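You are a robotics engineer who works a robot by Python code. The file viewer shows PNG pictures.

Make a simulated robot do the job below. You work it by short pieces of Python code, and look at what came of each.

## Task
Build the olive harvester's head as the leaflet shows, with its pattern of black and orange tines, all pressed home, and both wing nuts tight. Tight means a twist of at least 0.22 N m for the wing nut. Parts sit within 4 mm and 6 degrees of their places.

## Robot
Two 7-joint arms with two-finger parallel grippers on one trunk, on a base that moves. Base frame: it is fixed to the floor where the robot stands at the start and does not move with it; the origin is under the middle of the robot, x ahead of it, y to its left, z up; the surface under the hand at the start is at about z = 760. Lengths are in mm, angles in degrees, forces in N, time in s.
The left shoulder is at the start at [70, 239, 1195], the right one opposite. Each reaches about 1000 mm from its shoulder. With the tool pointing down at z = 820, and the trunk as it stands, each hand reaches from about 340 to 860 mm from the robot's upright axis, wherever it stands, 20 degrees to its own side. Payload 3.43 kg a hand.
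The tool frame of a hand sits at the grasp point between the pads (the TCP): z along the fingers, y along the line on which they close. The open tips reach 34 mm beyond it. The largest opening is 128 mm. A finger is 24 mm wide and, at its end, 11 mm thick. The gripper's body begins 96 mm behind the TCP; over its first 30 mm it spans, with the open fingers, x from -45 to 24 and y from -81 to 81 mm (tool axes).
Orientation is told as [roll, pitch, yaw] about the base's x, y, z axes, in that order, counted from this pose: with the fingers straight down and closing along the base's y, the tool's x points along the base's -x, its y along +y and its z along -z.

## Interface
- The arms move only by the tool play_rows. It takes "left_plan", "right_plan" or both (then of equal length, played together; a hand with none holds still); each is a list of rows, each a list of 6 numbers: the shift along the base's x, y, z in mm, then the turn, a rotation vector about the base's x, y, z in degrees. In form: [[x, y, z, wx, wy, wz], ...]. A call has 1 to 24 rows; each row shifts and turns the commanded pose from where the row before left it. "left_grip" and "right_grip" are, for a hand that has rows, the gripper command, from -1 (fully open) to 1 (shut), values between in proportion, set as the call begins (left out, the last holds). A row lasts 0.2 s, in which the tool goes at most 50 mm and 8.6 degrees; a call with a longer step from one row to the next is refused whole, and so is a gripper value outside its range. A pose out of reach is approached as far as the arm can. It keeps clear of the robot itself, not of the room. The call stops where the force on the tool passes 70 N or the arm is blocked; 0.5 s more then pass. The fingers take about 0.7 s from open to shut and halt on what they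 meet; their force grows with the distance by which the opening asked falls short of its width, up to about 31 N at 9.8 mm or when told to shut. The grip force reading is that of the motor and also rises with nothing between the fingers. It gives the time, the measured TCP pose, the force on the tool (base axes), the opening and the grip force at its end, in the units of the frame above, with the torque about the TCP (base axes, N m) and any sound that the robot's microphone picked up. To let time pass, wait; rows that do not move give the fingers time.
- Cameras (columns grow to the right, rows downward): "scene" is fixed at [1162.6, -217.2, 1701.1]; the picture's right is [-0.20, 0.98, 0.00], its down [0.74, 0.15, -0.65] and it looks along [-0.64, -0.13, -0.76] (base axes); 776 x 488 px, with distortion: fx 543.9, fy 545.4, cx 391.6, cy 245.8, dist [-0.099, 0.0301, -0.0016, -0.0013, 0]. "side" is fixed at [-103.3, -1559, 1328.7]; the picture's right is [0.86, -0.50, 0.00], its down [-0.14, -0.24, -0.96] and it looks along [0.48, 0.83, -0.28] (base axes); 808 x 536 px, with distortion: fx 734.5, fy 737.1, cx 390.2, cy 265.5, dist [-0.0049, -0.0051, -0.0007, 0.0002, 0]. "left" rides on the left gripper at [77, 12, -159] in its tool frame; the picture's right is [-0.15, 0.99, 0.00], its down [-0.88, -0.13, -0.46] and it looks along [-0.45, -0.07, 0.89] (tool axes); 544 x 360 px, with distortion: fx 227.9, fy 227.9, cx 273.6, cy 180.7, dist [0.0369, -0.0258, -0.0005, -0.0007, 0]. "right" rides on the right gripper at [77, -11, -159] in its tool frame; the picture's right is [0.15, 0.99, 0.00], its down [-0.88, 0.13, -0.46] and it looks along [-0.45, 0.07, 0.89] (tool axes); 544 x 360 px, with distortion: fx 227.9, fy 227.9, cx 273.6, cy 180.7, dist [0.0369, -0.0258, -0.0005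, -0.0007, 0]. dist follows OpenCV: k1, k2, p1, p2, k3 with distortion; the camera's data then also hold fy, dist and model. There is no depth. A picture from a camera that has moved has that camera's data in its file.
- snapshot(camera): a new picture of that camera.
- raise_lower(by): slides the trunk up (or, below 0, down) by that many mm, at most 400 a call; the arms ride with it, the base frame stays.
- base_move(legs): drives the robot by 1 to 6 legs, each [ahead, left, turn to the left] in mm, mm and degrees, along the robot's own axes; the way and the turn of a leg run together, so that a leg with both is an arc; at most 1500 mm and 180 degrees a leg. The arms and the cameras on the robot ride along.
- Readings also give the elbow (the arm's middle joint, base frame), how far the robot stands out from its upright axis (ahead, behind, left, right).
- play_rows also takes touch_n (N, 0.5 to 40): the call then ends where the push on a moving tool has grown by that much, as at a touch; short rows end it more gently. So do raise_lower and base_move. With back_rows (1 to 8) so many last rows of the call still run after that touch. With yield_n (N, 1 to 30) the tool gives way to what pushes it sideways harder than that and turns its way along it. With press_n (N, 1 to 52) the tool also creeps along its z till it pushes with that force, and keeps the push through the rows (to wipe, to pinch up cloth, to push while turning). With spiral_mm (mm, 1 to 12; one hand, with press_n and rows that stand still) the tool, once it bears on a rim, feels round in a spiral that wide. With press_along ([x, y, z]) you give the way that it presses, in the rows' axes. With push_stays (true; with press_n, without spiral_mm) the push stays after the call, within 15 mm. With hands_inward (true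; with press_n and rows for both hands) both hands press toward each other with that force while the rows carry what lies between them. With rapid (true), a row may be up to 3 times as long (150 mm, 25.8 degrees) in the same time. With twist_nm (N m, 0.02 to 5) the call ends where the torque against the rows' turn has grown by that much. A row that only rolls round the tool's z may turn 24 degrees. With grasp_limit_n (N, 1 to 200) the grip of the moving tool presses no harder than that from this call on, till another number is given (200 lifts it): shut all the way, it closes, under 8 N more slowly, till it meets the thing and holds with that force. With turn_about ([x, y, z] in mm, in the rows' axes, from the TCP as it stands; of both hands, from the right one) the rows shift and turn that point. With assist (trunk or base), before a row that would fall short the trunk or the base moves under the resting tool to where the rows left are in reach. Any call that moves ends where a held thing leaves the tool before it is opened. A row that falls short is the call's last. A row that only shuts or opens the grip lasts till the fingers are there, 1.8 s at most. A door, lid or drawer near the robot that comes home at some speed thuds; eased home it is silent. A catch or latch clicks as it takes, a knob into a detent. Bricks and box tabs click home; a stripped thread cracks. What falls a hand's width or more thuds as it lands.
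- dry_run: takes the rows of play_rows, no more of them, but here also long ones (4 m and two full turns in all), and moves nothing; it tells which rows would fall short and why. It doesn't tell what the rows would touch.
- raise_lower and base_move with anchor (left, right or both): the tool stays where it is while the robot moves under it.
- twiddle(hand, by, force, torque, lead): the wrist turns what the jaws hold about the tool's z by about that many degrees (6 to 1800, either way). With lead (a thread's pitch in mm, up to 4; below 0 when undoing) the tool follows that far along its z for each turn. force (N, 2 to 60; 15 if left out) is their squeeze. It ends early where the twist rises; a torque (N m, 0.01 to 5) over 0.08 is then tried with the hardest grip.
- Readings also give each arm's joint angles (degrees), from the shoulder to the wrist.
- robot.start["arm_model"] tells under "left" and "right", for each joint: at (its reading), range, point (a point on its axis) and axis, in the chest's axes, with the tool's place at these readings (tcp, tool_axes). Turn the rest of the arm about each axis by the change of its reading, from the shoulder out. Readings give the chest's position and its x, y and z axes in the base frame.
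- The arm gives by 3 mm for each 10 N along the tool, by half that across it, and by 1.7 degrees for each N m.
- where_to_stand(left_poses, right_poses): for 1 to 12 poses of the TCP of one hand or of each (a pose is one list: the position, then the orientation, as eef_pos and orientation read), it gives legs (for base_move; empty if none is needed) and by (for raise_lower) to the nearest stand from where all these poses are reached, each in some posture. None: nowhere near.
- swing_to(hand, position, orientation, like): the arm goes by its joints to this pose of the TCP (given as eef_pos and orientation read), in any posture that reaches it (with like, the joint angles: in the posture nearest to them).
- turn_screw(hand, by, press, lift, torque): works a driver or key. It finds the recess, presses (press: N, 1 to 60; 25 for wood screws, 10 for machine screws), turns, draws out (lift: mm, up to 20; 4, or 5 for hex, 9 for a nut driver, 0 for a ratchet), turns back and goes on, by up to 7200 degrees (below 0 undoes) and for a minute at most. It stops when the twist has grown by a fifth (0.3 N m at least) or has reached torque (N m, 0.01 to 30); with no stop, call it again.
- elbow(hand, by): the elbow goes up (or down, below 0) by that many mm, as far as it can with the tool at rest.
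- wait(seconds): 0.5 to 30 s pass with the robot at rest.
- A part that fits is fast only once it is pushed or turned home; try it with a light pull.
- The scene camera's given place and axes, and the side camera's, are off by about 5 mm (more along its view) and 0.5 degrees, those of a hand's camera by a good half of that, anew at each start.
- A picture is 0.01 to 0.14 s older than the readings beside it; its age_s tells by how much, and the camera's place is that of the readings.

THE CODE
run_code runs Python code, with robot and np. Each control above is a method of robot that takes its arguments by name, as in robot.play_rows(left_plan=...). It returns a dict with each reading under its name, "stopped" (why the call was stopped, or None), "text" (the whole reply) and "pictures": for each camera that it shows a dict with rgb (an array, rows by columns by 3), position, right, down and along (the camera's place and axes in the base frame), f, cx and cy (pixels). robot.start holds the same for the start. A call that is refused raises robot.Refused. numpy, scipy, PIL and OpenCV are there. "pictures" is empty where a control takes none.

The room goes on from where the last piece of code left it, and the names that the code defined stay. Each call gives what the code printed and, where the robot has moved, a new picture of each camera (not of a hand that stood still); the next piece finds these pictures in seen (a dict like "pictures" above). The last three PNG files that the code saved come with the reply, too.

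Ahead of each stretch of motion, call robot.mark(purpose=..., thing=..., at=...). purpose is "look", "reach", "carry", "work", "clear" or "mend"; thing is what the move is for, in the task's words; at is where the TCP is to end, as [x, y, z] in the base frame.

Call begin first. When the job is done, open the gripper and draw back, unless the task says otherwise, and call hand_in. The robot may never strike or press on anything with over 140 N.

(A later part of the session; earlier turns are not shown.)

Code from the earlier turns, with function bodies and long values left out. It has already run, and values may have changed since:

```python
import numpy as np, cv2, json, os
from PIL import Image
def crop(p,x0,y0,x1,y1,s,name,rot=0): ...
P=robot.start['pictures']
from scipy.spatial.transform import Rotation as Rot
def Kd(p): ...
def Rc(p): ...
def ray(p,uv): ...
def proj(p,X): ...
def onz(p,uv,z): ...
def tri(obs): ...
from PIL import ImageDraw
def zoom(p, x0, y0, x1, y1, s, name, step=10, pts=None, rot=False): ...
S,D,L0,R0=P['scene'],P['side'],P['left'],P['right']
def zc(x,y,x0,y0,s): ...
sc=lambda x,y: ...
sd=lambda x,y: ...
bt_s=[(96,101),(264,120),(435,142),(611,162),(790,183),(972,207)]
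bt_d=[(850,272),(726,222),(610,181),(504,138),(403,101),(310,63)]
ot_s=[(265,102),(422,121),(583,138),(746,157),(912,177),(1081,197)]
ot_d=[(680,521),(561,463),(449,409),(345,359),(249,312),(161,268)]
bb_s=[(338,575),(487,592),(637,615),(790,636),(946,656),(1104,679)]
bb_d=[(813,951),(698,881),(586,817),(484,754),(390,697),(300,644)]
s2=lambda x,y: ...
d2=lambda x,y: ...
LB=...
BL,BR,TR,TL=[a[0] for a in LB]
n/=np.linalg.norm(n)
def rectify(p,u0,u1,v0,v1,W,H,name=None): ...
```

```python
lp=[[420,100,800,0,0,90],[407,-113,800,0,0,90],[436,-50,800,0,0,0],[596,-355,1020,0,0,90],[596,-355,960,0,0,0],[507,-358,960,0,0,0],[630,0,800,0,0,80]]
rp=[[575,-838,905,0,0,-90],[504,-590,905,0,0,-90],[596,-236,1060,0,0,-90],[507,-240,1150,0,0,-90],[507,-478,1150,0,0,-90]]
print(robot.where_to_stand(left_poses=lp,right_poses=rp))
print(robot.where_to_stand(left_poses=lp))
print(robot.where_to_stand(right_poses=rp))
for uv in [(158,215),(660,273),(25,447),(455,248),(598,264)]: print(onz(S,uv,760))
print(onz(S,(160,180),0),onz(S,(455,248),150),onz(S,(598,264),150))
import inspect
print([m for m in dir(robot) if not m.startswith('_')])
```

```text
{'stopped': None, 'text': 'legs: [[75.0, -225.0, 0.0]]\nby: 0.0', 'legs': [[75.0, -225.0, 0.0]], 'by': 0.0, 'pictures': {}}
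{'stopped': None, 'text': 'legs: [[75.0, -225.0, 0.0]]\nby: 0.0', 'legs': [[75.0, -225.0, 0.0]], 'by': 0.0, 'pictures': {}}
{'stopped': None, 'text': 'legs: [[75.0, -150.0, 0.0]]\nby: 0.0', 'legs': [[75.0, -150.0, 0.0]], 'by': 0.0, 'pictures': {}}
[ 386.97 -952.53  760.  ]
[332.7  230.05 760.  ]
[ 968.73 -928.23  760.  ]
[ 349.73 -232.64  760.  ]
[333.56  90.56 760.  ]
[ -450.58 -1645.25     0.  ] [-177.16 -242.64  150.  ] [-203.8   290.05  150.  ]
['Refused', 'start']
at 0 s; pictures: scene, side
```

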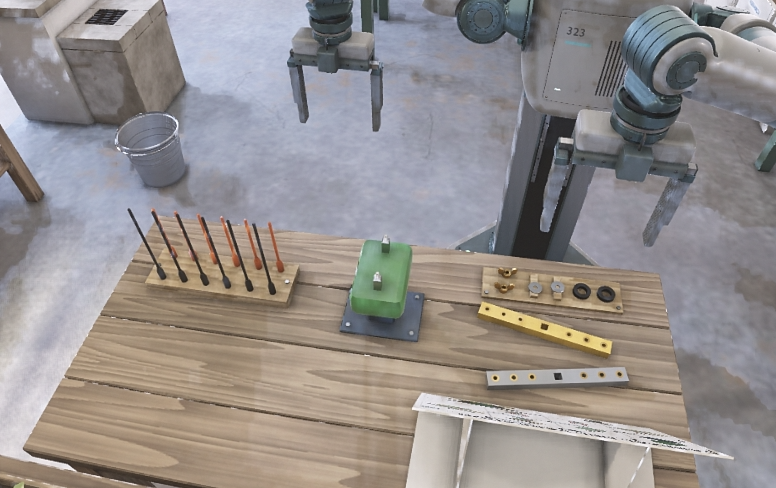

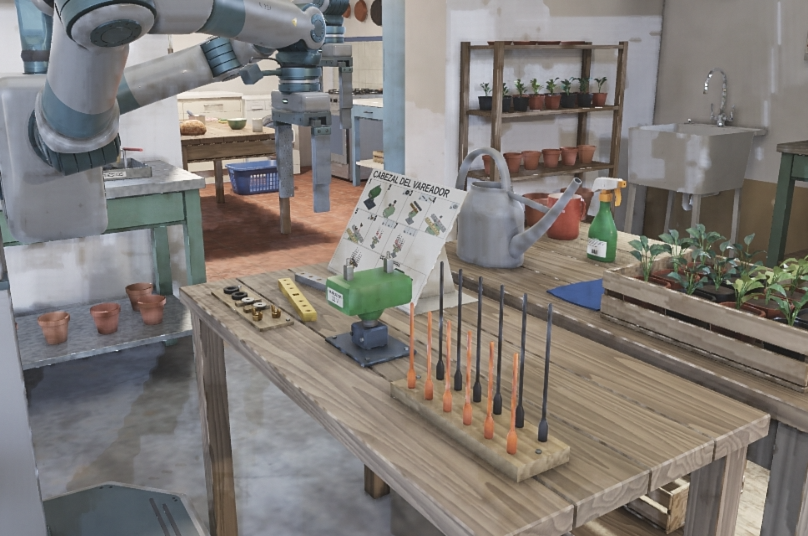

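```python
AM=robot.start['arm_model']
R00=np.diag([-1.,1,-1])
def ori2R(o): return Rot.from_euler('xyz',o,degrees=True).as_matrix()@R00
def R2ori(R): return Rot.from_matrix(R@R00.T).as_euler('xyz',degrees=True)
def fk(h,q,chest,CA=np.eye(3)):
    m=AM[h]; R=np.eye(3); t=np.zeros(3); pts=[];axs=[]
    for i in range(7):
        a=np.array(m['axis'][i]);a=a/np.linalg.norm(a); p=np.array(m['point'][i])
        pts.append(R@p+t); axs.append(R@a)
        Ri=Rot.from_rotvec(a*np.radians(q[i]-m['at'][i])).as_matrix()
        t=R@(p-Ri@p)+t; R=R@Ri
    X=R@np.array(m['tcp'])+t; T=R@np.array(m['tool_axes']).T
    return CA@X+chest, CA@T, np.array(pts)@CA.T+chest, np.array(axs)@CA.T
from scipy.optimize import least_squares
def ik(h,pos,ori,chest,q0,wm=0.02):
    rg=np.array(AM[h]['range']); Rt=ori2R(ori); mid=rg.mean(1); half=(rg[:,1]-rg[:,0])/2
    def f(q):
        X,T,_,_=fk(h,q,chest)
        return np.r_[X-pos, Rot.from_matrix(T@Rt.T).as_rotvec()*300, wm*(q-q0)*0.1, 1.0*((q-mid)/half)**6]
    r=least_squares(f,np.clip(q0,rg[:,0]+.1,rg[:,1]-.1),bounds=(rg[:,0],rg[:,1]))
    return r.x,np.linalg.norm(r.fun[:6])
st=robot.start
print(fk('left',st['left_joint angles'],np.array(st['chest position']),np.array(st['chest axes']).T)[0])
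for bx,by in [(0,-225),(40,-225),(75,-225)]:
    ch=np.array([5+bx,-2+by,1195.]); print('base',bx,by)
    q=np.array(st['left_joint angles'])
    for p in [[660,-110,900,0,-25,0]]+lp:
        q,e=ik('left',np.array(p[:3]),p[3:],ch,q); print(' L',p,q.round(0),round(e,1))
    q=np.array(st['right_joint angles'])
    for p in rp:
        q,e=ik('right',np.array(p[:3]),p[3:],ch,q); print(' R',p,q.round(0),round(e,1))
```

```text
[ 631.84  -37.36 1201.45]
base 0 -225
 L [660, -110, 900, 0, -25, 0] [  88.   31. -101.  107. -120.   75.  -97.] 0.0
 L [420, 100, 800, 0, 0, 90] [  70.   65.  -95.  130. -112.   78.  -23.] 0.0
 L [407, -113, 800, 0, 0, 90] [  76.   32. -104.  130. -113.   81.   10.] 0.0
 L [436, -50, 800, 0, 0, 0] [  77.   42. -103.  128. -111.   79.  -91.] 0.0
 L [596, -355, 1020, 0, 0, 90] [ 103.   -3. -100.   76.  -74.   83.  -14.] 0.0
 L [596, -355, 960, 0, 0, 0] [  97.   -2. -100.   77.  -81.   82. -102.] 0.0
 L [507, -358, 960, 0, 0, 0] [  98.   -1. -100.   94.  -82.   80.  -87.] 0.0
 L [630, 0, 800, 0, 0, 80] [ 79.  38. -98.  92. -99.  76. -44.] 0.0
 R [575, -838, 905, 0, 0, -90] [-53. 125.  13.  80. 125. -54.  89.] 0.0
 R [504, -590, 905, 0, 0, -90] [-51. 132.  24. 118.  99. -48. 142.] 0.0
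 R [596, -236, 1060, 0, 0, -90] [-66. 147.  74. 110. 107. -69. 163.] 106.3
 R [507, -240, 1150, 0, 0, -90] [-66. 147.  89. 115. 113. -83. 172.] 80.8
 R [507, -478, 1150, 0, 0, -90] [-42. 136.  55. 114. 121. -80. 147.] 0.0
base 40 -225
 L [660, -110, 900, 0, -25, 0] [  89.   32. -102.  115. -122.   78.  -91.] 0.0
 L [420, 100, 800, 0, 0, 90] [  67.   68.  -95.  136. -115.   78.  -19.] 0.0
 L [407, -113, 800, 0, 0, 90] [  75.   32. -106.  136. -116.   83.   17.] 0.0
 L [436, -50, 800, 0, 0, 0] [  75.   43. -104.  134. -115.   81.  -85.] 0.0
 L [596, -355, 1020, 0, 0, 90] [ 104.   -1. -100.   85.  -74.   82.   -7.] 0.0
 L [596, -355, 960, 0, 0, 0] [  97.   -1. -100.   85.  -81.   81.  -95.] 0.0
 L [507, -358, 960, 0, 0, 0] [  99.   -1. -100.  101.  -83.   79.  -80.] 0.0
 L [630, 0, 800, 0, 0, 80] [  79.   41.  -98.  101. -102.   76.  -38.] 0.0
 R [575, -838, 905, 0, 0, -90] [-46. 121.  10.  88. 118. -54.  94.] 0.0
 R [504, -590, 905, 0, 0, -90] [-48. 130.  21. 126.  94. -48. 148.] 0.0
 R [596, -236, 1060, 0, 0, -90] [-66. 147.  76. 115. 107. -70. 168.] 95.4
 R [507, -240, 1150, 0, 0, -90] [-61. 147.  85. 119. 118. -79. 172.] 77.6
 R [507, -478, 1150, 0, 0, -90] [-37. 134.  53. 121. 123. -78. 150.] 0.0
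base 75 -225
 L [660, -110, 900, 0, -25, 0] [  89.   33. -103.  121. -123.   80.  -86.] 0.0
 L [420, 100, 800, 0, 0, 90] [  64.   70.  -95.  141. -119.   79.  -16.] 0.0
 L [407, -113, 800, 0, 0, 90] [  74.   30. -108.  140. -118.   85.   24.] 0.0
 L [436, -50, 800, 0, 0, 0] [  74.   43. -106.  140. -118.   82.  -80.] 0.0
 L [596, -355, 1020, 0, 0, 90] [105.  -1. -99.  91. -75.  81.  -1.] 0.0
 L [596, -355, 960, 0, 0, 0] [  98.   -1. -100.   92.  -82.   80.  -89.] 0.0
 L [507, -358, 960, 0, 0, 0] [ 99.  -2. -99. 106. -83.  79. -74.] 0.0
 L [630, 0, 800, 0, 0, 80] [  78.   43.  -99.  108. -104.   77.  -34.] 0.0
 R [575, -838, 905, 0, 0, -90] [-39. 116.   7.  94. 111. -55.  98.] 0.0
 R [504, -590, 905, 0, 0, -90] [-46. 127.  19. 131.  89. -50. 152.] 0.0
 R [596, -236, 1060, 0, 0, -90] [-66. 147.  77. 119. 107. -71. 172.] 88.0
 R [507, -240, 1150, 0, 0, -90] [-56. 147.  81. 122. 122. -76. 172.] 78.2
 R [507, -478, 1150, 0, 0, -90] [-32. 134.  49. 127. 125. -75. 152.] 0.0
at 0 s; pictures: none, as the robot has not moved
```

```python
rp2=[[504,-590,905],[575,-838,905],[507,-478,1100],[507,-310,1100],[596,-236,1060],[507,-240,1100]]
for bx,by in [(10,-200),(10,-150)]:
    ch=np.array([5+bx,-2+by,1195.]); print('base',bx,by)
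    for q0 in [st['right_joint angles'],[90,30,95,110,100,80,0],[90,30,95,110,-80,-80,0],[90,30,-95,110,-100,80,0]]:
        q=np.array(q0,float); print(' seed',q0)
        for p in rp2:
            q,e=ik('right',np.array(p),[0,0,90],ch,q); print('  R',p,q.round(0),round(e,1),fk('right',q,ch)[2][3].round(0))
r=robot.dry_run(right_plan=[[140,-25,0,0,0,90],[0,200,0,0,0,0],[0,200,0,0,0,0],[90,70,-40,0,0,0]])
print(r['text'])
```

```text
base 10 -200
 seed [11.8, 117.5, -2.8, 126.2, 117.6, -82.1, 30.7]
  R [504, -590, 905] [-49. 129.  21. 119.  99. -49. -41.] 0.0 [ 312. -763. 1359.]
  R [575, -838, 905] [-52. 123.  13.  78. 125. -55. -94.] 0.0 [ 291. -793. 1319.]
  R [507, -478, 1100] [-43. 132.  50. 119. 116. -75. -33.] 0.0 [ 304. -738. 1409.]
  R [507, -310, 1100] [-66. 147.  82. 117. 111. -86.  -8.] 5.1 [ 427. -645. 1347.]
  R [596, -236, 1060] [-66. 147.  74. 110. 107. -71. -17.] 84.9 [ 428. -646. 1343.]
  R [507, -240, 1100] [-66. 147.  83. 119. 110. -79.  -6.] 58.9 [ 426. -645. 1347.]
 seed [90, 30, 95, 110, 100, 80, 0]
  R [504, -590, 905] [118. -16. 136. 119.  79.  46.   2.] 0.0 [ 462. -346. 1371.]
  R [575, -838, 905] [ 94.   6. 105.  78.  83.  76.   7.] 0.0 [ 503. -516. 1217.]
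  R [507, -478, 1100] [148. -23. 147. 118.  46.  54.  38.] 13.8 [ 317. -287. 1521.]
  R [507, -310, 1100] [144. -23. 147. 110.  53.  71.  39.] 144.0 [ 339. -287. 1504.]
  R [596, -236, 1060] [120. -23. 147.  58.  47.  91.  76.] 160.7 [ 442. -288. 1373.]
  R [507, -240, 1100] [140. -23. 147. 103.  54.  79.  44.] 197.9 [ 357. -287. 1488.]
 seed [90, 30, 95, 110, -80, -80, 0]
  R [504, -590, 905] [112. -20. 128. 122. -90. -55. 172.] 20.8 [ 470. -317. 1330.]
  R [575, -838, 905] [ 95.   4. 105.  88. -90. -74. 172.] 45.9 [ 505. -504. 1223.]
  R [507, -478, 1100] [ 145.  -23.  141.  136. -100.  -47.  172.] 106.6 [ 331. -290. 1512.]
  R [507, -310, 1100] [147. -23. 147. 138. -96. -57. 172.] 185.4 [ 324. -287. 1516.]
  R [596, -236, 1060] [135. -23. 147. 124. -89. -64. 172.] 243.2 [ 385. -288. 1459.]
  R [507, -240, 1100] [145. -23. 147. 138. -96. -63. 172.] 233.1 [ 330. -287. 1511.]
 seed [90, 30, -95, 110, -100, 80, 0]
  R [504, -590, 905] [ 88.  69. -96. 119. -95.  83. 140.] 0.0 [ 266. -826. 1186.]
  R [575, -838, 905] [ 87.  73. -95.  78. -89.  82.  96.] 0.0 [ 240. -838. 1187.]
  R [507, -478, 1100] [ 126.   52. -114.  119.  -68.   85.  151.] 0.0 [ 319. -759. 1356.]
  R [507, -310, 1100] [ 136.   24. -128.  116.  -55.   62.  159.] 0.0 [ 372. -587. 1475.]
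  R [596, -236, 1060] [ 124.   13. -124.   96.  -56.   65.  155.] 0.0 [ 440. -509. 1420.]
  R [507, -240, 1100] [ 139.   12. -130.  111.  -46.   56.  157.] 0.0 [ 373. -501. 1505.]
base 10 -150
 seed [11.8, 117.5, -2.8, 126.2, 117.6, -82.1, 30.7]
  R [504, -590, 905] [-45. 125.  16. 115. 101. -49. -50.] 0.0 [ 284. -733. 1355.]
  R [575, -838, 905] [ -56.  122.   13.   69.  129.  -57. -103.] 0.0 [ 294. -746. 1305.]
  R [507, -478, 1100] [-38. 128.  43. 118. 116. -76. -40.] 0.0 [ 273. -711. 1406.]
  R [507, -310, 1100] [-54. 144.  66. 118. 115. -77. -17.] 0.0 [ 382. -618. 1400.]
  R [596, -236, 1060] [-66. 147.  73. 108. 108. -75. -20.] 48.7 [ 428. -596. 1342.]
  R [507, -240, 1100] [-66. 147.  83. 117. 111. -84.  -8.] 20.4 [ 426. -595. 1347.]
 seed [90, 30, 95, 110, 100, 80, 0]
  R [504, -590, 905] [113. -12. 128. 115.  80.  52.  -1.] 0.0 [ 478. -322. 1345.]
  R [575, -838, 905] [ 92.  13. 104.  69.  82.  78.   9.] 0.0 [ 491. -517. 1207.]
  R [507, -478, 1100] [146. -20. 144. 118.  45.  52.  35.] 0.0 [ 328. -260. 1523.]
  R [507, -310, 1100] [145. -23. 147. 114.  51.  66.  38.] 105.2 [ 330. -237. 1511.]
  R [596, -236, 1060] [128. -23. 147.  80.  50.  79.  60.] 133.1 [ 414. -238. 1422.]
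  R [507, -240, 1100] [143. -23. 147. 109.  53.  73.  40.] 159.5 [ 343. -237. 1501.]
 seed [90, 30, 95, 110, -80, -80, 0]
  R [504, -590, 905] [103. -18. 115. 117. -90. -66. 172.] 13.5 [ 490. -283. 1275.]
  R [575, -838, 905] [ 94.  10. 104.  82. -90. -75. 172.] 51.5 [ 496. -497. 1215.]
  R [507, -478, 1100] [ 135.  -23.  124.  129. -107.  -62.  172.] 89.6 [ 380. -246. 1469.]
  R [507, -310, 1100] [147. -23. 147. 138. -97. -52. 172.] 154.9 [ 320. -237. 1519.]
  R [596, -236, 1060] [136. -23. 147. 125. -90. -59. 172.] 209.8 [ 379. -238. 1465.]
  R [507, -240, 1100] [146. -23. 147. 138. -96. -59. 172.] 198.6 [ 325. -237. 1515.]
 seed [90, 30, -95, 110, -100, 80, 0]
  R [504, -590, 905] [ 87.  73. -96. 115. -94.  83. 132.] 0.0 [ 235. -790. 1187.]
  R [575, -838, 905] [ 87.  72. -95.  69. -88.  82.  87.] 0.0 [ 244. -786. 1186.]
  R [507, -478, 1100] [ 125.   59. -113.  118.  -70.   89.  146.] 0.0 [ 292. -738. 1331.]
  R [507, -310, 1100] [ 133.   33. -124.  118.  -60.   69.  159.] 0.0 [ 365. -598. 1441.]
  R [596, -236, 1060] [ 123.   21. -122.  100.  -61.   69.  155.] 0.0 [ 435. -513. 1404.]
  R [507, -240, 1100] [ 137.   20. -129.  115.  -52.   60.  159.] 0.0 [ 373. -512. 1486.]
right hand would fall short: row 3, 4 (row 3: joint 1, 2 at its end (1 is at the shoulder); short by 21.0 mm and 0.0 degrees; the last pose is in reach with the trunk moved by 100.0 mm; with assist the robot looks for a place from which the rows are in reach)
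at 0 s; pictures: scene, side
```

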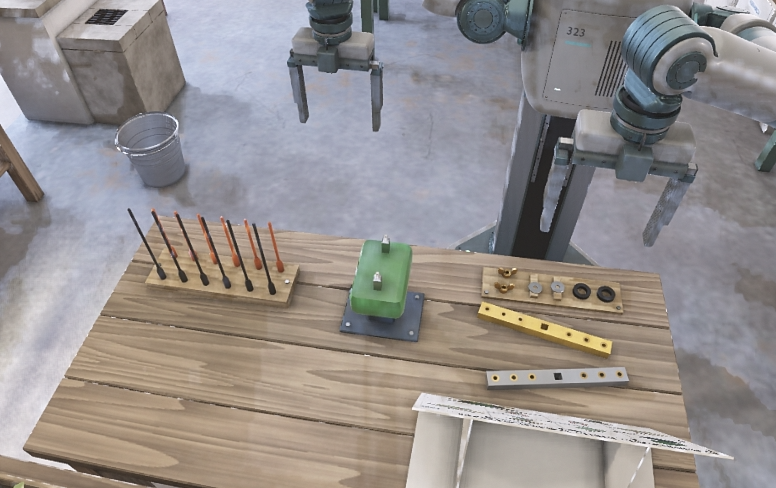

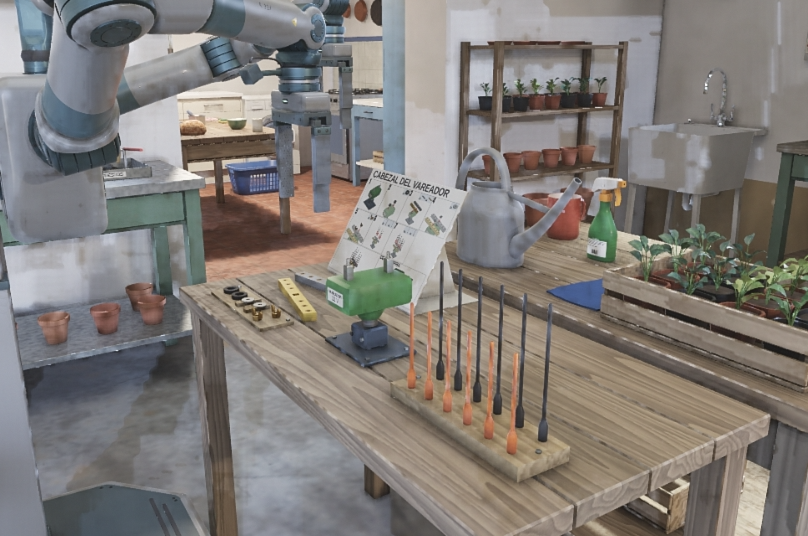

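```python
robot.mark(purpose='reach',thing='spacer ring (stand from which the head, the parts and the tines are in reach)',at=[635,-41,1199])
r=robot.base_move(legs=[[10,-220,0]],anchor='left')
print(r['text'])
ST=r
LOG=[]  # (tag, cam, picture, pos, ori)
def logpics(tag,r,pics=None):
    for k,p in (pics or r['pictures']).items():
        e=dict(tag=tag,cam=k,p=p)
        if k in('left','right'): e.update(pos=np.array(r[k+'_eef_pos']),ori=np.array(r[k+'_orientation']),w=r[k+'_gripper_width'])
        LOG.append(e)
logpics('start',robot.start)
print(r['pictures'].keys())
```

```text
clock: 5.1
left_eef_pos: [634.8, -41.2, 1198.9]
left_orientation: [0.1, 0.1, 0.3]
left_contact_force: [-0.7, -0.3, -0.6]
left_torque: [0.01, -0.02, 0.0]
left_gripper_width: 127.9
left_grasp_force: 0.0
left_joint angles: [102.8, 30.3, -71.9, 86.7, -79.4, 114.8, -119.5]
left_elbow: [452.4, 208.4, 1289.4]
right_eef_pos: [382.2, -698.2, 1124.4]
right_orientation: [0.1, 0.1, 0.3]
right_contact_force: [0.3, 0.8, -0.3]
right_torque: [0.0, -0.03, 0.02]
right_gripper_width: 128.1
right_grasp_force: 0.1
right_joint angles: [11.8, 117.4, -2.9, 126.0, 117.6, -82.2, 30.5]
right_elbow: [76.1, -841.6, 1395.0]
trunk travel left (down, up): [-675.0, 265.0]
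robot x, y, heading: [13.4, -229.0, 0.2]
stands out: [681.0, 299.0, 511.0, 709.0]
chest position: [14.3, -226.0, 1193.4]
chest axes: [[1.0, 0.0055, -0.0033], [-0.0055, 1.0, 0.0009], [0.0033, -0.0008, 1.0]]
dict_keys([])
at 5 s; pictures: scene, right, side
```

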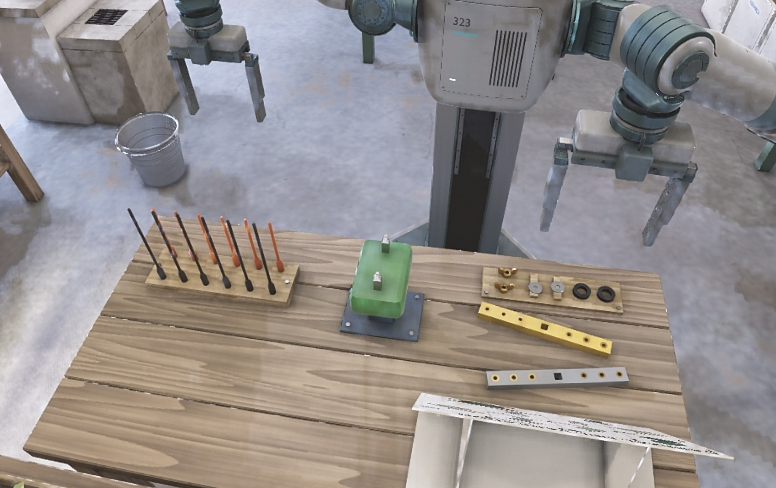

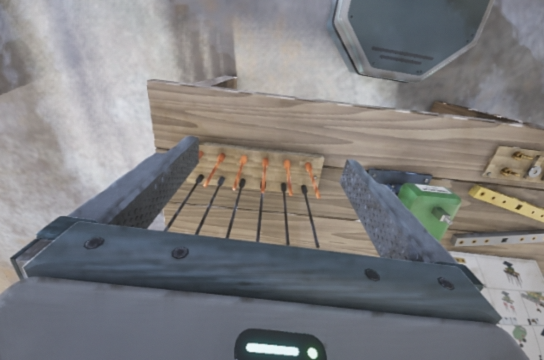

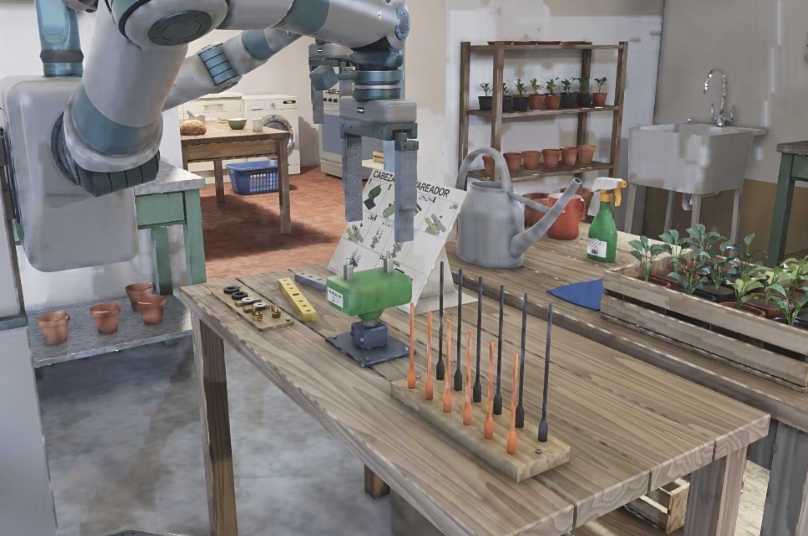

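```python
from scipy.spatial.transform import Slerp
from scipy.interpolate import PchipInterpolator
def snap(cam):
    r=robot.snapshot(camera=cam); return r['pictures'][cam]
LOG.append(dict(tag='base',cam='right',p=seen['right'],pos=np.array(ST['right_eef_pos']),ori=np.array(ST['right_orientation']),w=128))
def cur(h): return np.array(ST[h+'_eef_pos'],float), ori2R(ST[h+'_orientation'])
def path_rows(p0,R0_,wps,v=220.,w=38.,nmin=2,blend=25.):
    """wps: list of (pos, ori or None). Polyline with rounded corners, eased in and out."""
    ps=[np.array(p0,float)];Rs=[R0_]
    for p,o in wps:
        ps.append(np.array(p,float)); Rs.append(None if o is None else ori2R(o))
    if Rs[-1] is None: Rs[-1]=[r for r in Rs if r is not None][-1]
    seg=np.array([np.linalg.norm(ps[i+1]-ps[i]) for i in range(len(ps)-1)])
    s=np.r_[0,np.cumsum(np.maximum(seg,1e-3))]
    idx=[i for i,r in enumerate(Rs) if r is not None]
    sl=Slerp(s[idx],Rot.from_matrix([Rs[i] for i in idx]))
    N=600; ss=np.linspace(0,s[-1],N)
    Pp=np.c_[[np.interp(ss,s,[p[k] for p in ps]) for k in range(3)]].T
    if len(ps)>2 and blend>0:
        k=max(1,int(min(blend,seg.min()*0.9)/(s[-1]/N)))
        pad=np.r_[2*Pp[0]-Pp[k:0:-1],Pp,2*Pp[-1]-Pp[-2:-k-2:-1]]
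        ker=np.ones(2*k+1)/(2*k+1)
        Pp=np.c_[[np.convolve(pad[:,j],ker,'valid') for j in range(3)]].T
    RR=sl(ss)
    dt=np.maximum(np.linalg.norm(np.diff(Pp,axis=0),axis=1)/v,np.degrees((RR[1:]*RR[:-1].inv()).magnitude())/w)
    T=np.r_[0,np.cumsum(dt+1e-9)]
    n0=T[-1]/0.2
    for n in range(max(nmin,int(np.ceil(n0))),200):
        wt=np.ones(n)
        if n>=3: wt[0]=.55; wt[-1]=.4
        if n>=6: wt[1]=.9; wt[-2]=.8
        if wt.sum()>=n0: break
    tt=np.r_[0,np.cumsum(wt)]/wt.sum()*T[-1]
    sk=np.clip(np.interp(tt,T,ss),0,s[-1])
    Pk=np.c_[[np.interp(sk,ss,Pp[:,j]) for j in range(3)]].T; Rk=sl(sk)
    return np.c_[np.diff(Pk,axis=0),(Rk[1:]*Rk[:-1].inv()).as_rotvec(degrees=True)].tolist()
def brief(r,h):
    s=f"t={r['clock']} {h} pos {r[h+'_eef_pos']} ori {r[h+'_orientation']} F {r[h+'_contact_force']} T {r[h+'_torque']} w {r[h+'_gripper_width']} g {r[h+'_grasp_force']} q {np.round(r[h+'_joint angles']).astype(int).tolist()}"
    known=set(robot.start.keys())
    ex={k:v for k,v in r.items() if k not in known}
    if r['stopped']: s+=' STOPPED: '+str(r['stopped'])
    if ex: s+=' '+str(ex)
    lines=[l for l in r['text'].split('\n') if l.split(':')[0] not in known and l.split(':')[0] not in ex and l.strip()]
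    if lines: s+=' | '+' ; '.join(lines)
    print(s)
def play(h,rows,grip=None,quiet=False,**kw):
    global ST
    a={h+'_plan':rows}
    if grip is not None: a[h+'_grip']=float(grip)
    r=robot.play_rows(**a,**kw); ST=r
    if not quiet: brief(r,h)
    return r
def gw(wd): return float(np.clip(1-2*wd/128.,-1,1))
def move(h,wps,grip=None,v=220.,w=38.,blend=25.,check=True,nmin=2,**kw):
    p0,R_=cur(h); rows=path_rows(p0,R_,wps,v,w,nmin,blend)
    if len(rows)>24: raise ValueError('too many rows %d'%len(rows))
    if check:
        d=robot.dry_run(**{h+'_plan':rows})
        if 'fall short' in d['text'] and 'no row' not in d['text']: 
            print(d['text']); raise ValueError('dry run')
    return play(h,rows,grip,**kw)
def keep(tag,h):
    p=snap(h); LOG.append(dict(tag=tag,cam=h,p=p,pos=np.array(ST[h+'_eef_pos']),ori=np.array(ST[h+'_orientation']),w=ST[h+'_gripper_width'])); return p
p0,R_=cur('left'); rows=path_rows(p0,R_,[([725,-75,923],[0,-25,0])])
print(len(rows),robot.dry_run(left_plan=rows)['text'])
```

```text
8 every row is in reach
at 5 s; pictures: scene, side
```

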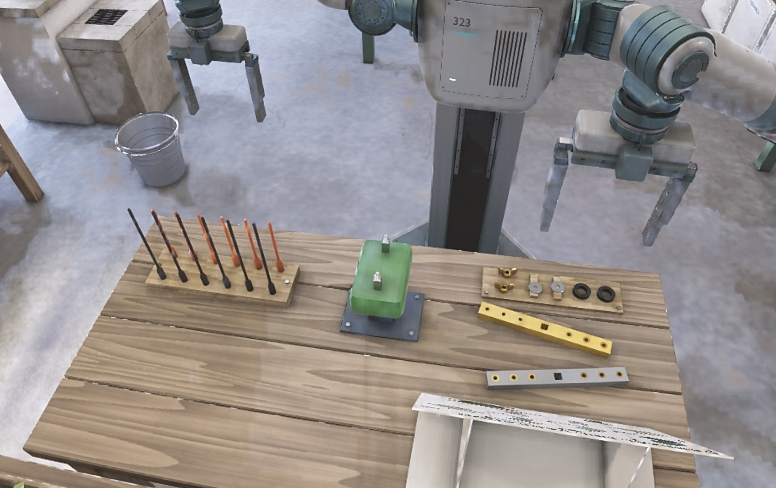

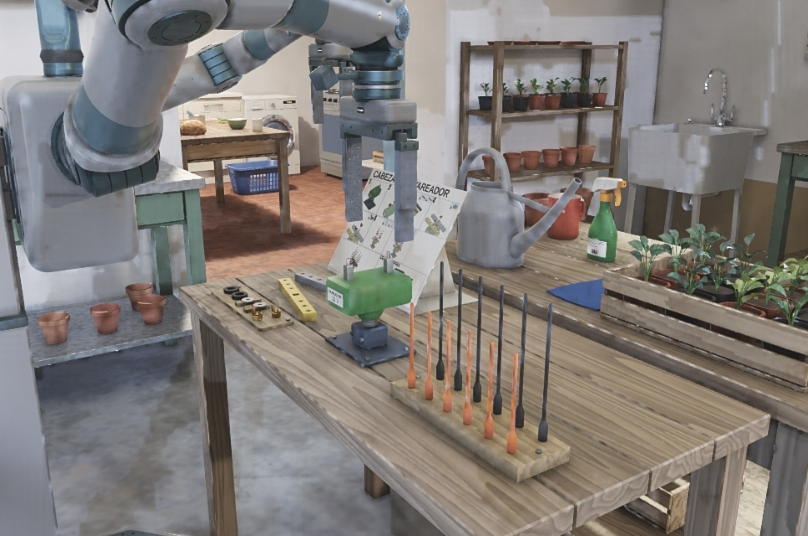

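```python
robot.mark(purpose='look',thing='leaflet',at=[725,-75,923])
r=move('left',[([725,-75,923],[0,-25,0])])
ps=[snap('left') for i in range(6)]
LP=dict(ps[-1]); LP['rgb']=np.mean([p['rgb'].astype(float) for p in ps[1:]],0).round().astype(np.uint8)
LOG.append(dict(tag='leaf',cam='left',p=LP,pos=np.array(ST['left_eef_pos']),ori=np.array(ST['left_orientation']),w=128))
rectify(LP,0,1,0,1,1260,900,'a.png')
rectify(LP,0.5,1,0.66,1,1400,680,'b.png')
rectify(LP,0.25,0.76,0.36,0.72,1400,700,'c.png');
```

```text
t=8.0 left pos [724.3, -73.2, 923.7] ori [0.0, -24.9, -0.2] F [-0.4, 0.4, 0.0] T [0.02, 0.01, 0.02] w 127.9 g 0.1 q [87, 33, -93, 99, -117, 76, -110] {"left joints allow a turn about the tool's z of": [70.0, -320.0]}
at 8 s; pictures: scene, left, side, a.png, b.png, c.png
```

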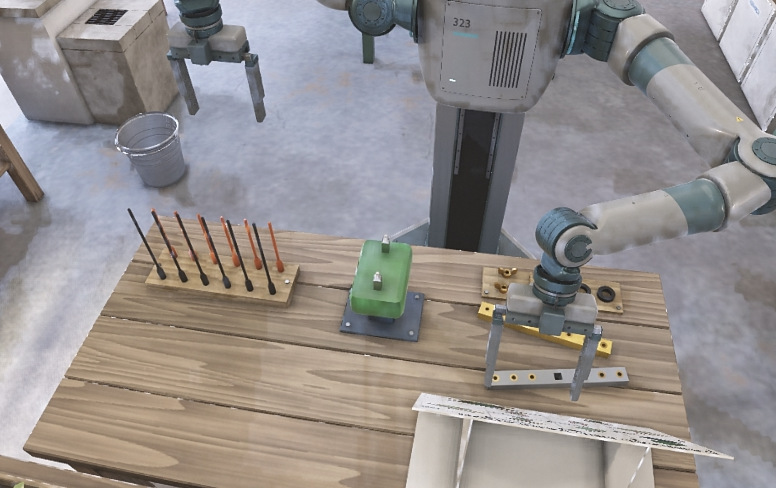

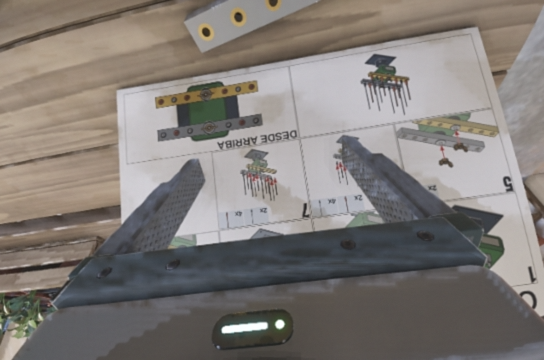

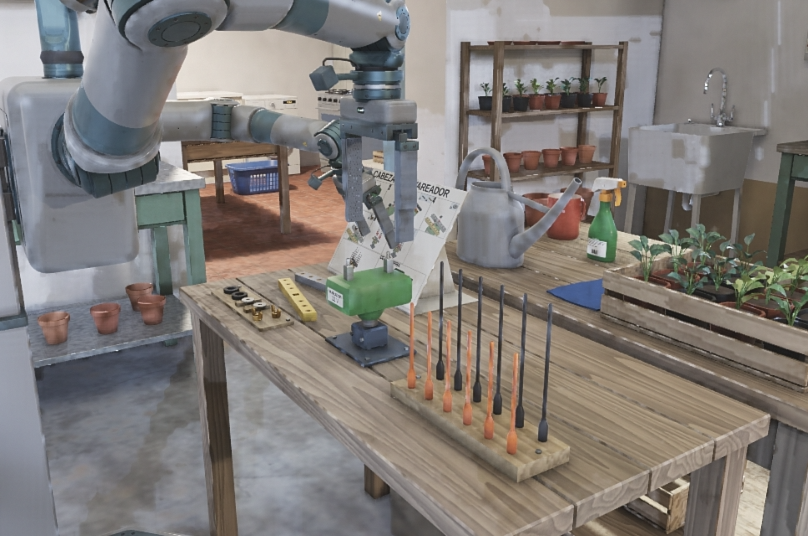

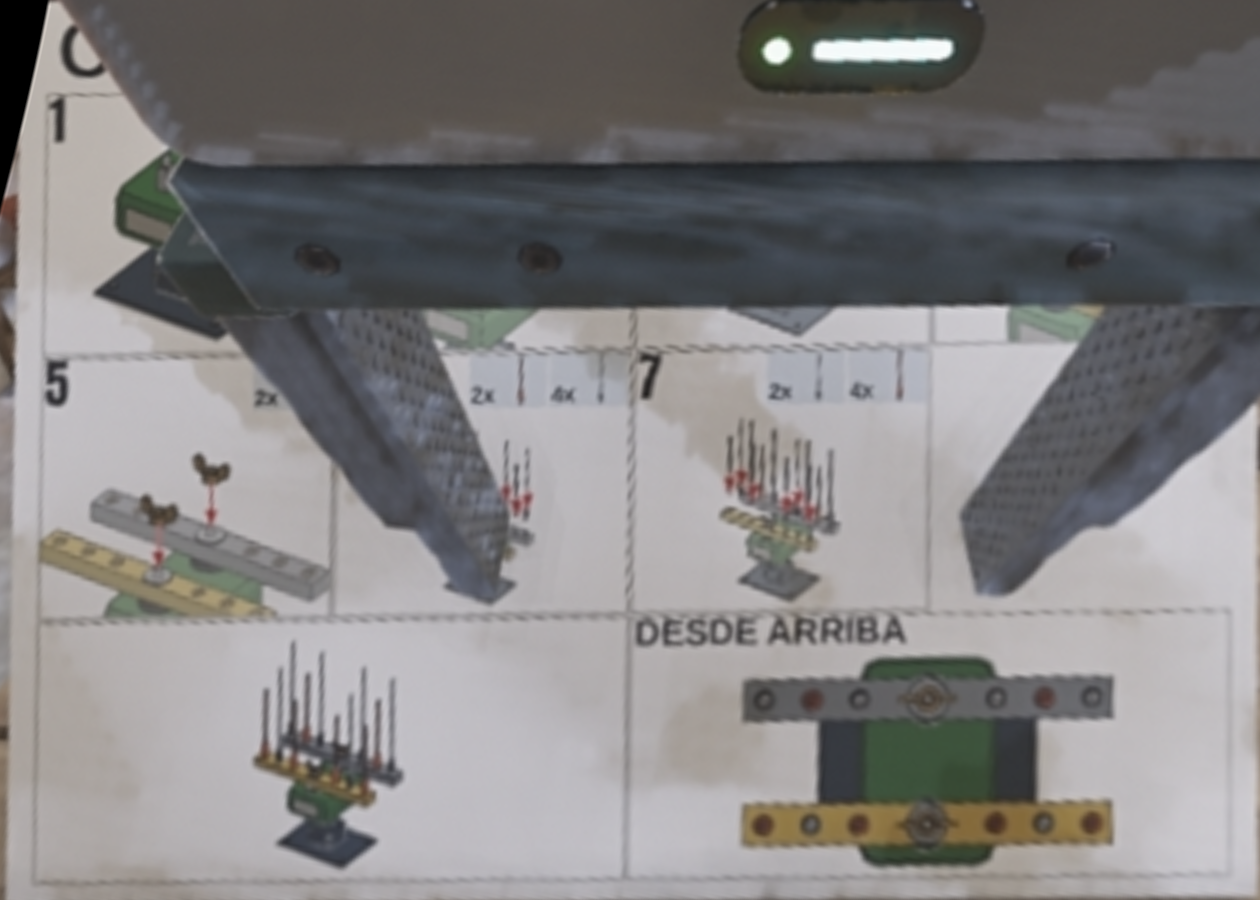

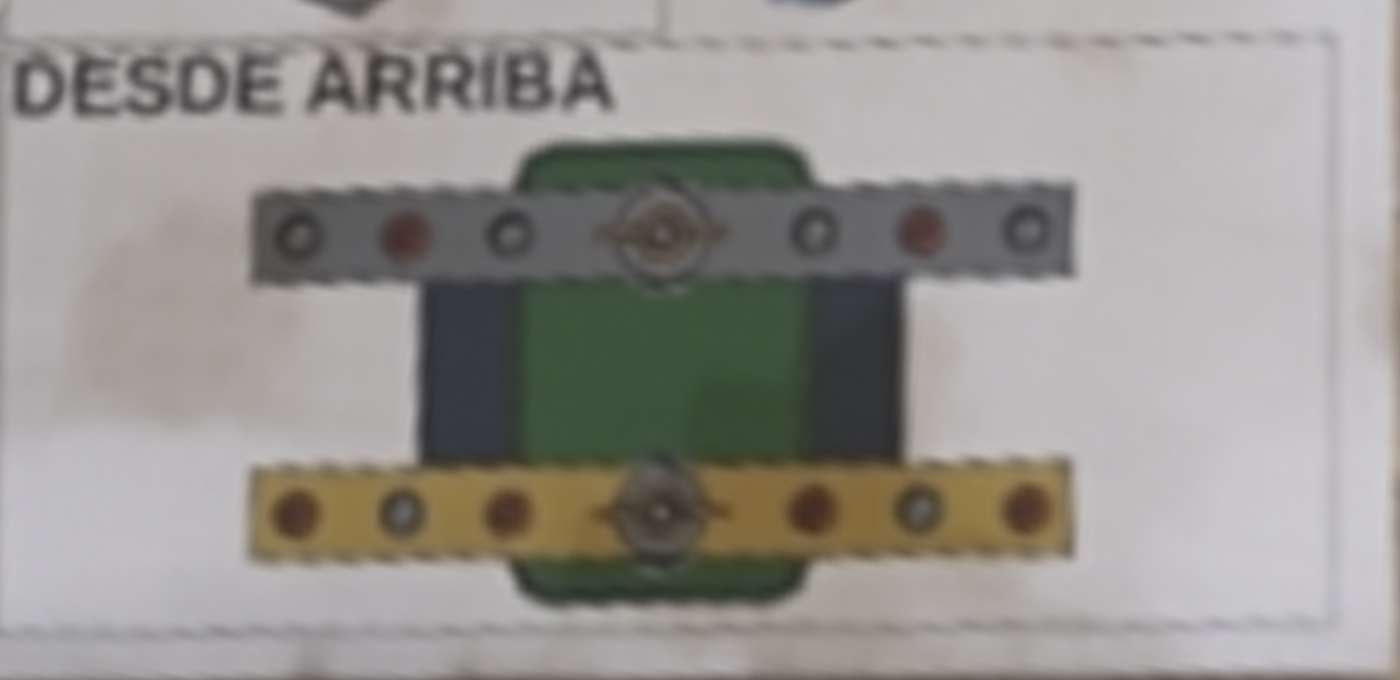

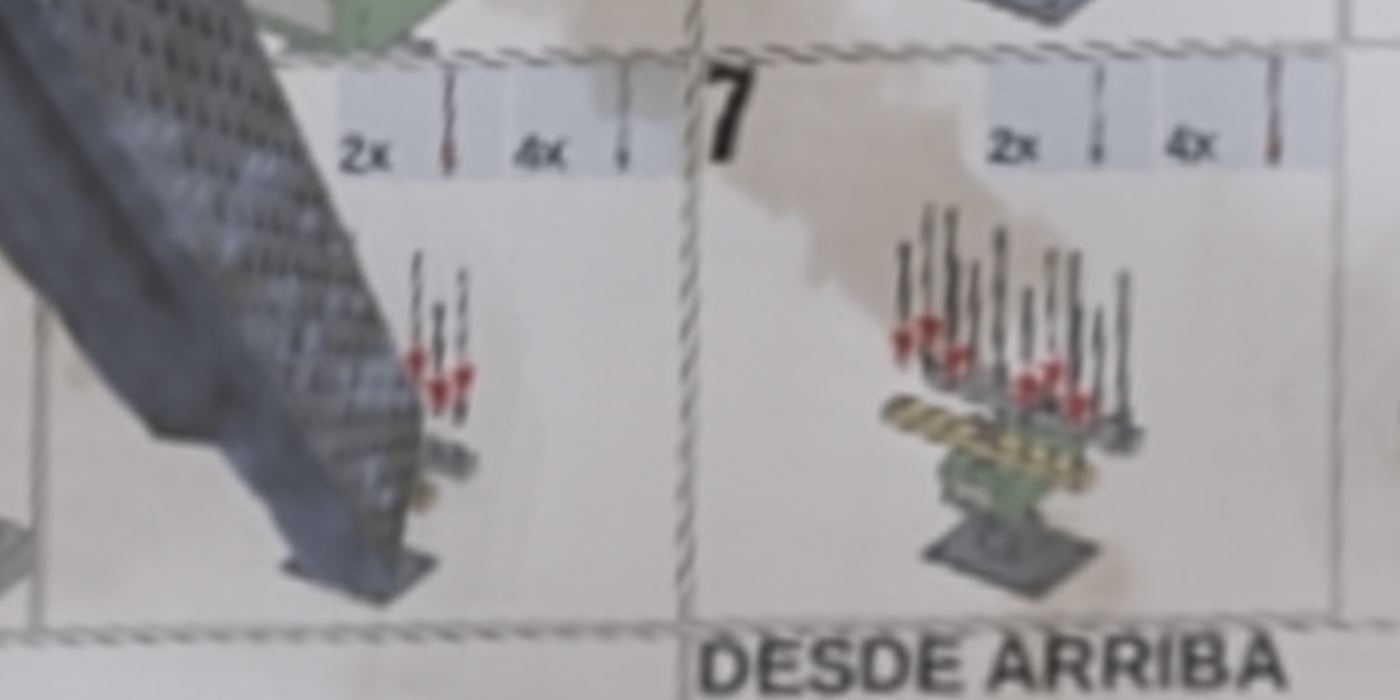

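```python
robot.mark(purpose='reach',thing='first spacer ring',at=[423,47,802])
r=move('left',[([423,47,850],[0,0,92])],grip=gw(56))
p=keep('ring1_hover','left')
zoom(p,130,0,430,240,4.5,'a.png',pts=proj(p,[[423.4,47.4,778],[420.4,99.6,777],[436,-51.5,778.7],[425,-4.2,778.4]]));
```

```text
t=11.4 left pos [422.5, 46.5, 850.2] ori [0.0, 0.0, 92.0] F [0.3, 0.0, -0.4] T [0.01, -0.04, -0.01] w 55.9 g 0.0 q [69, 59, -85, 136, -107, 89, -12] {"left joints allow a turn about the tool's z of": [160.0, -190.0]}
at 11 s; pictures: scene, left, side, a.png
```

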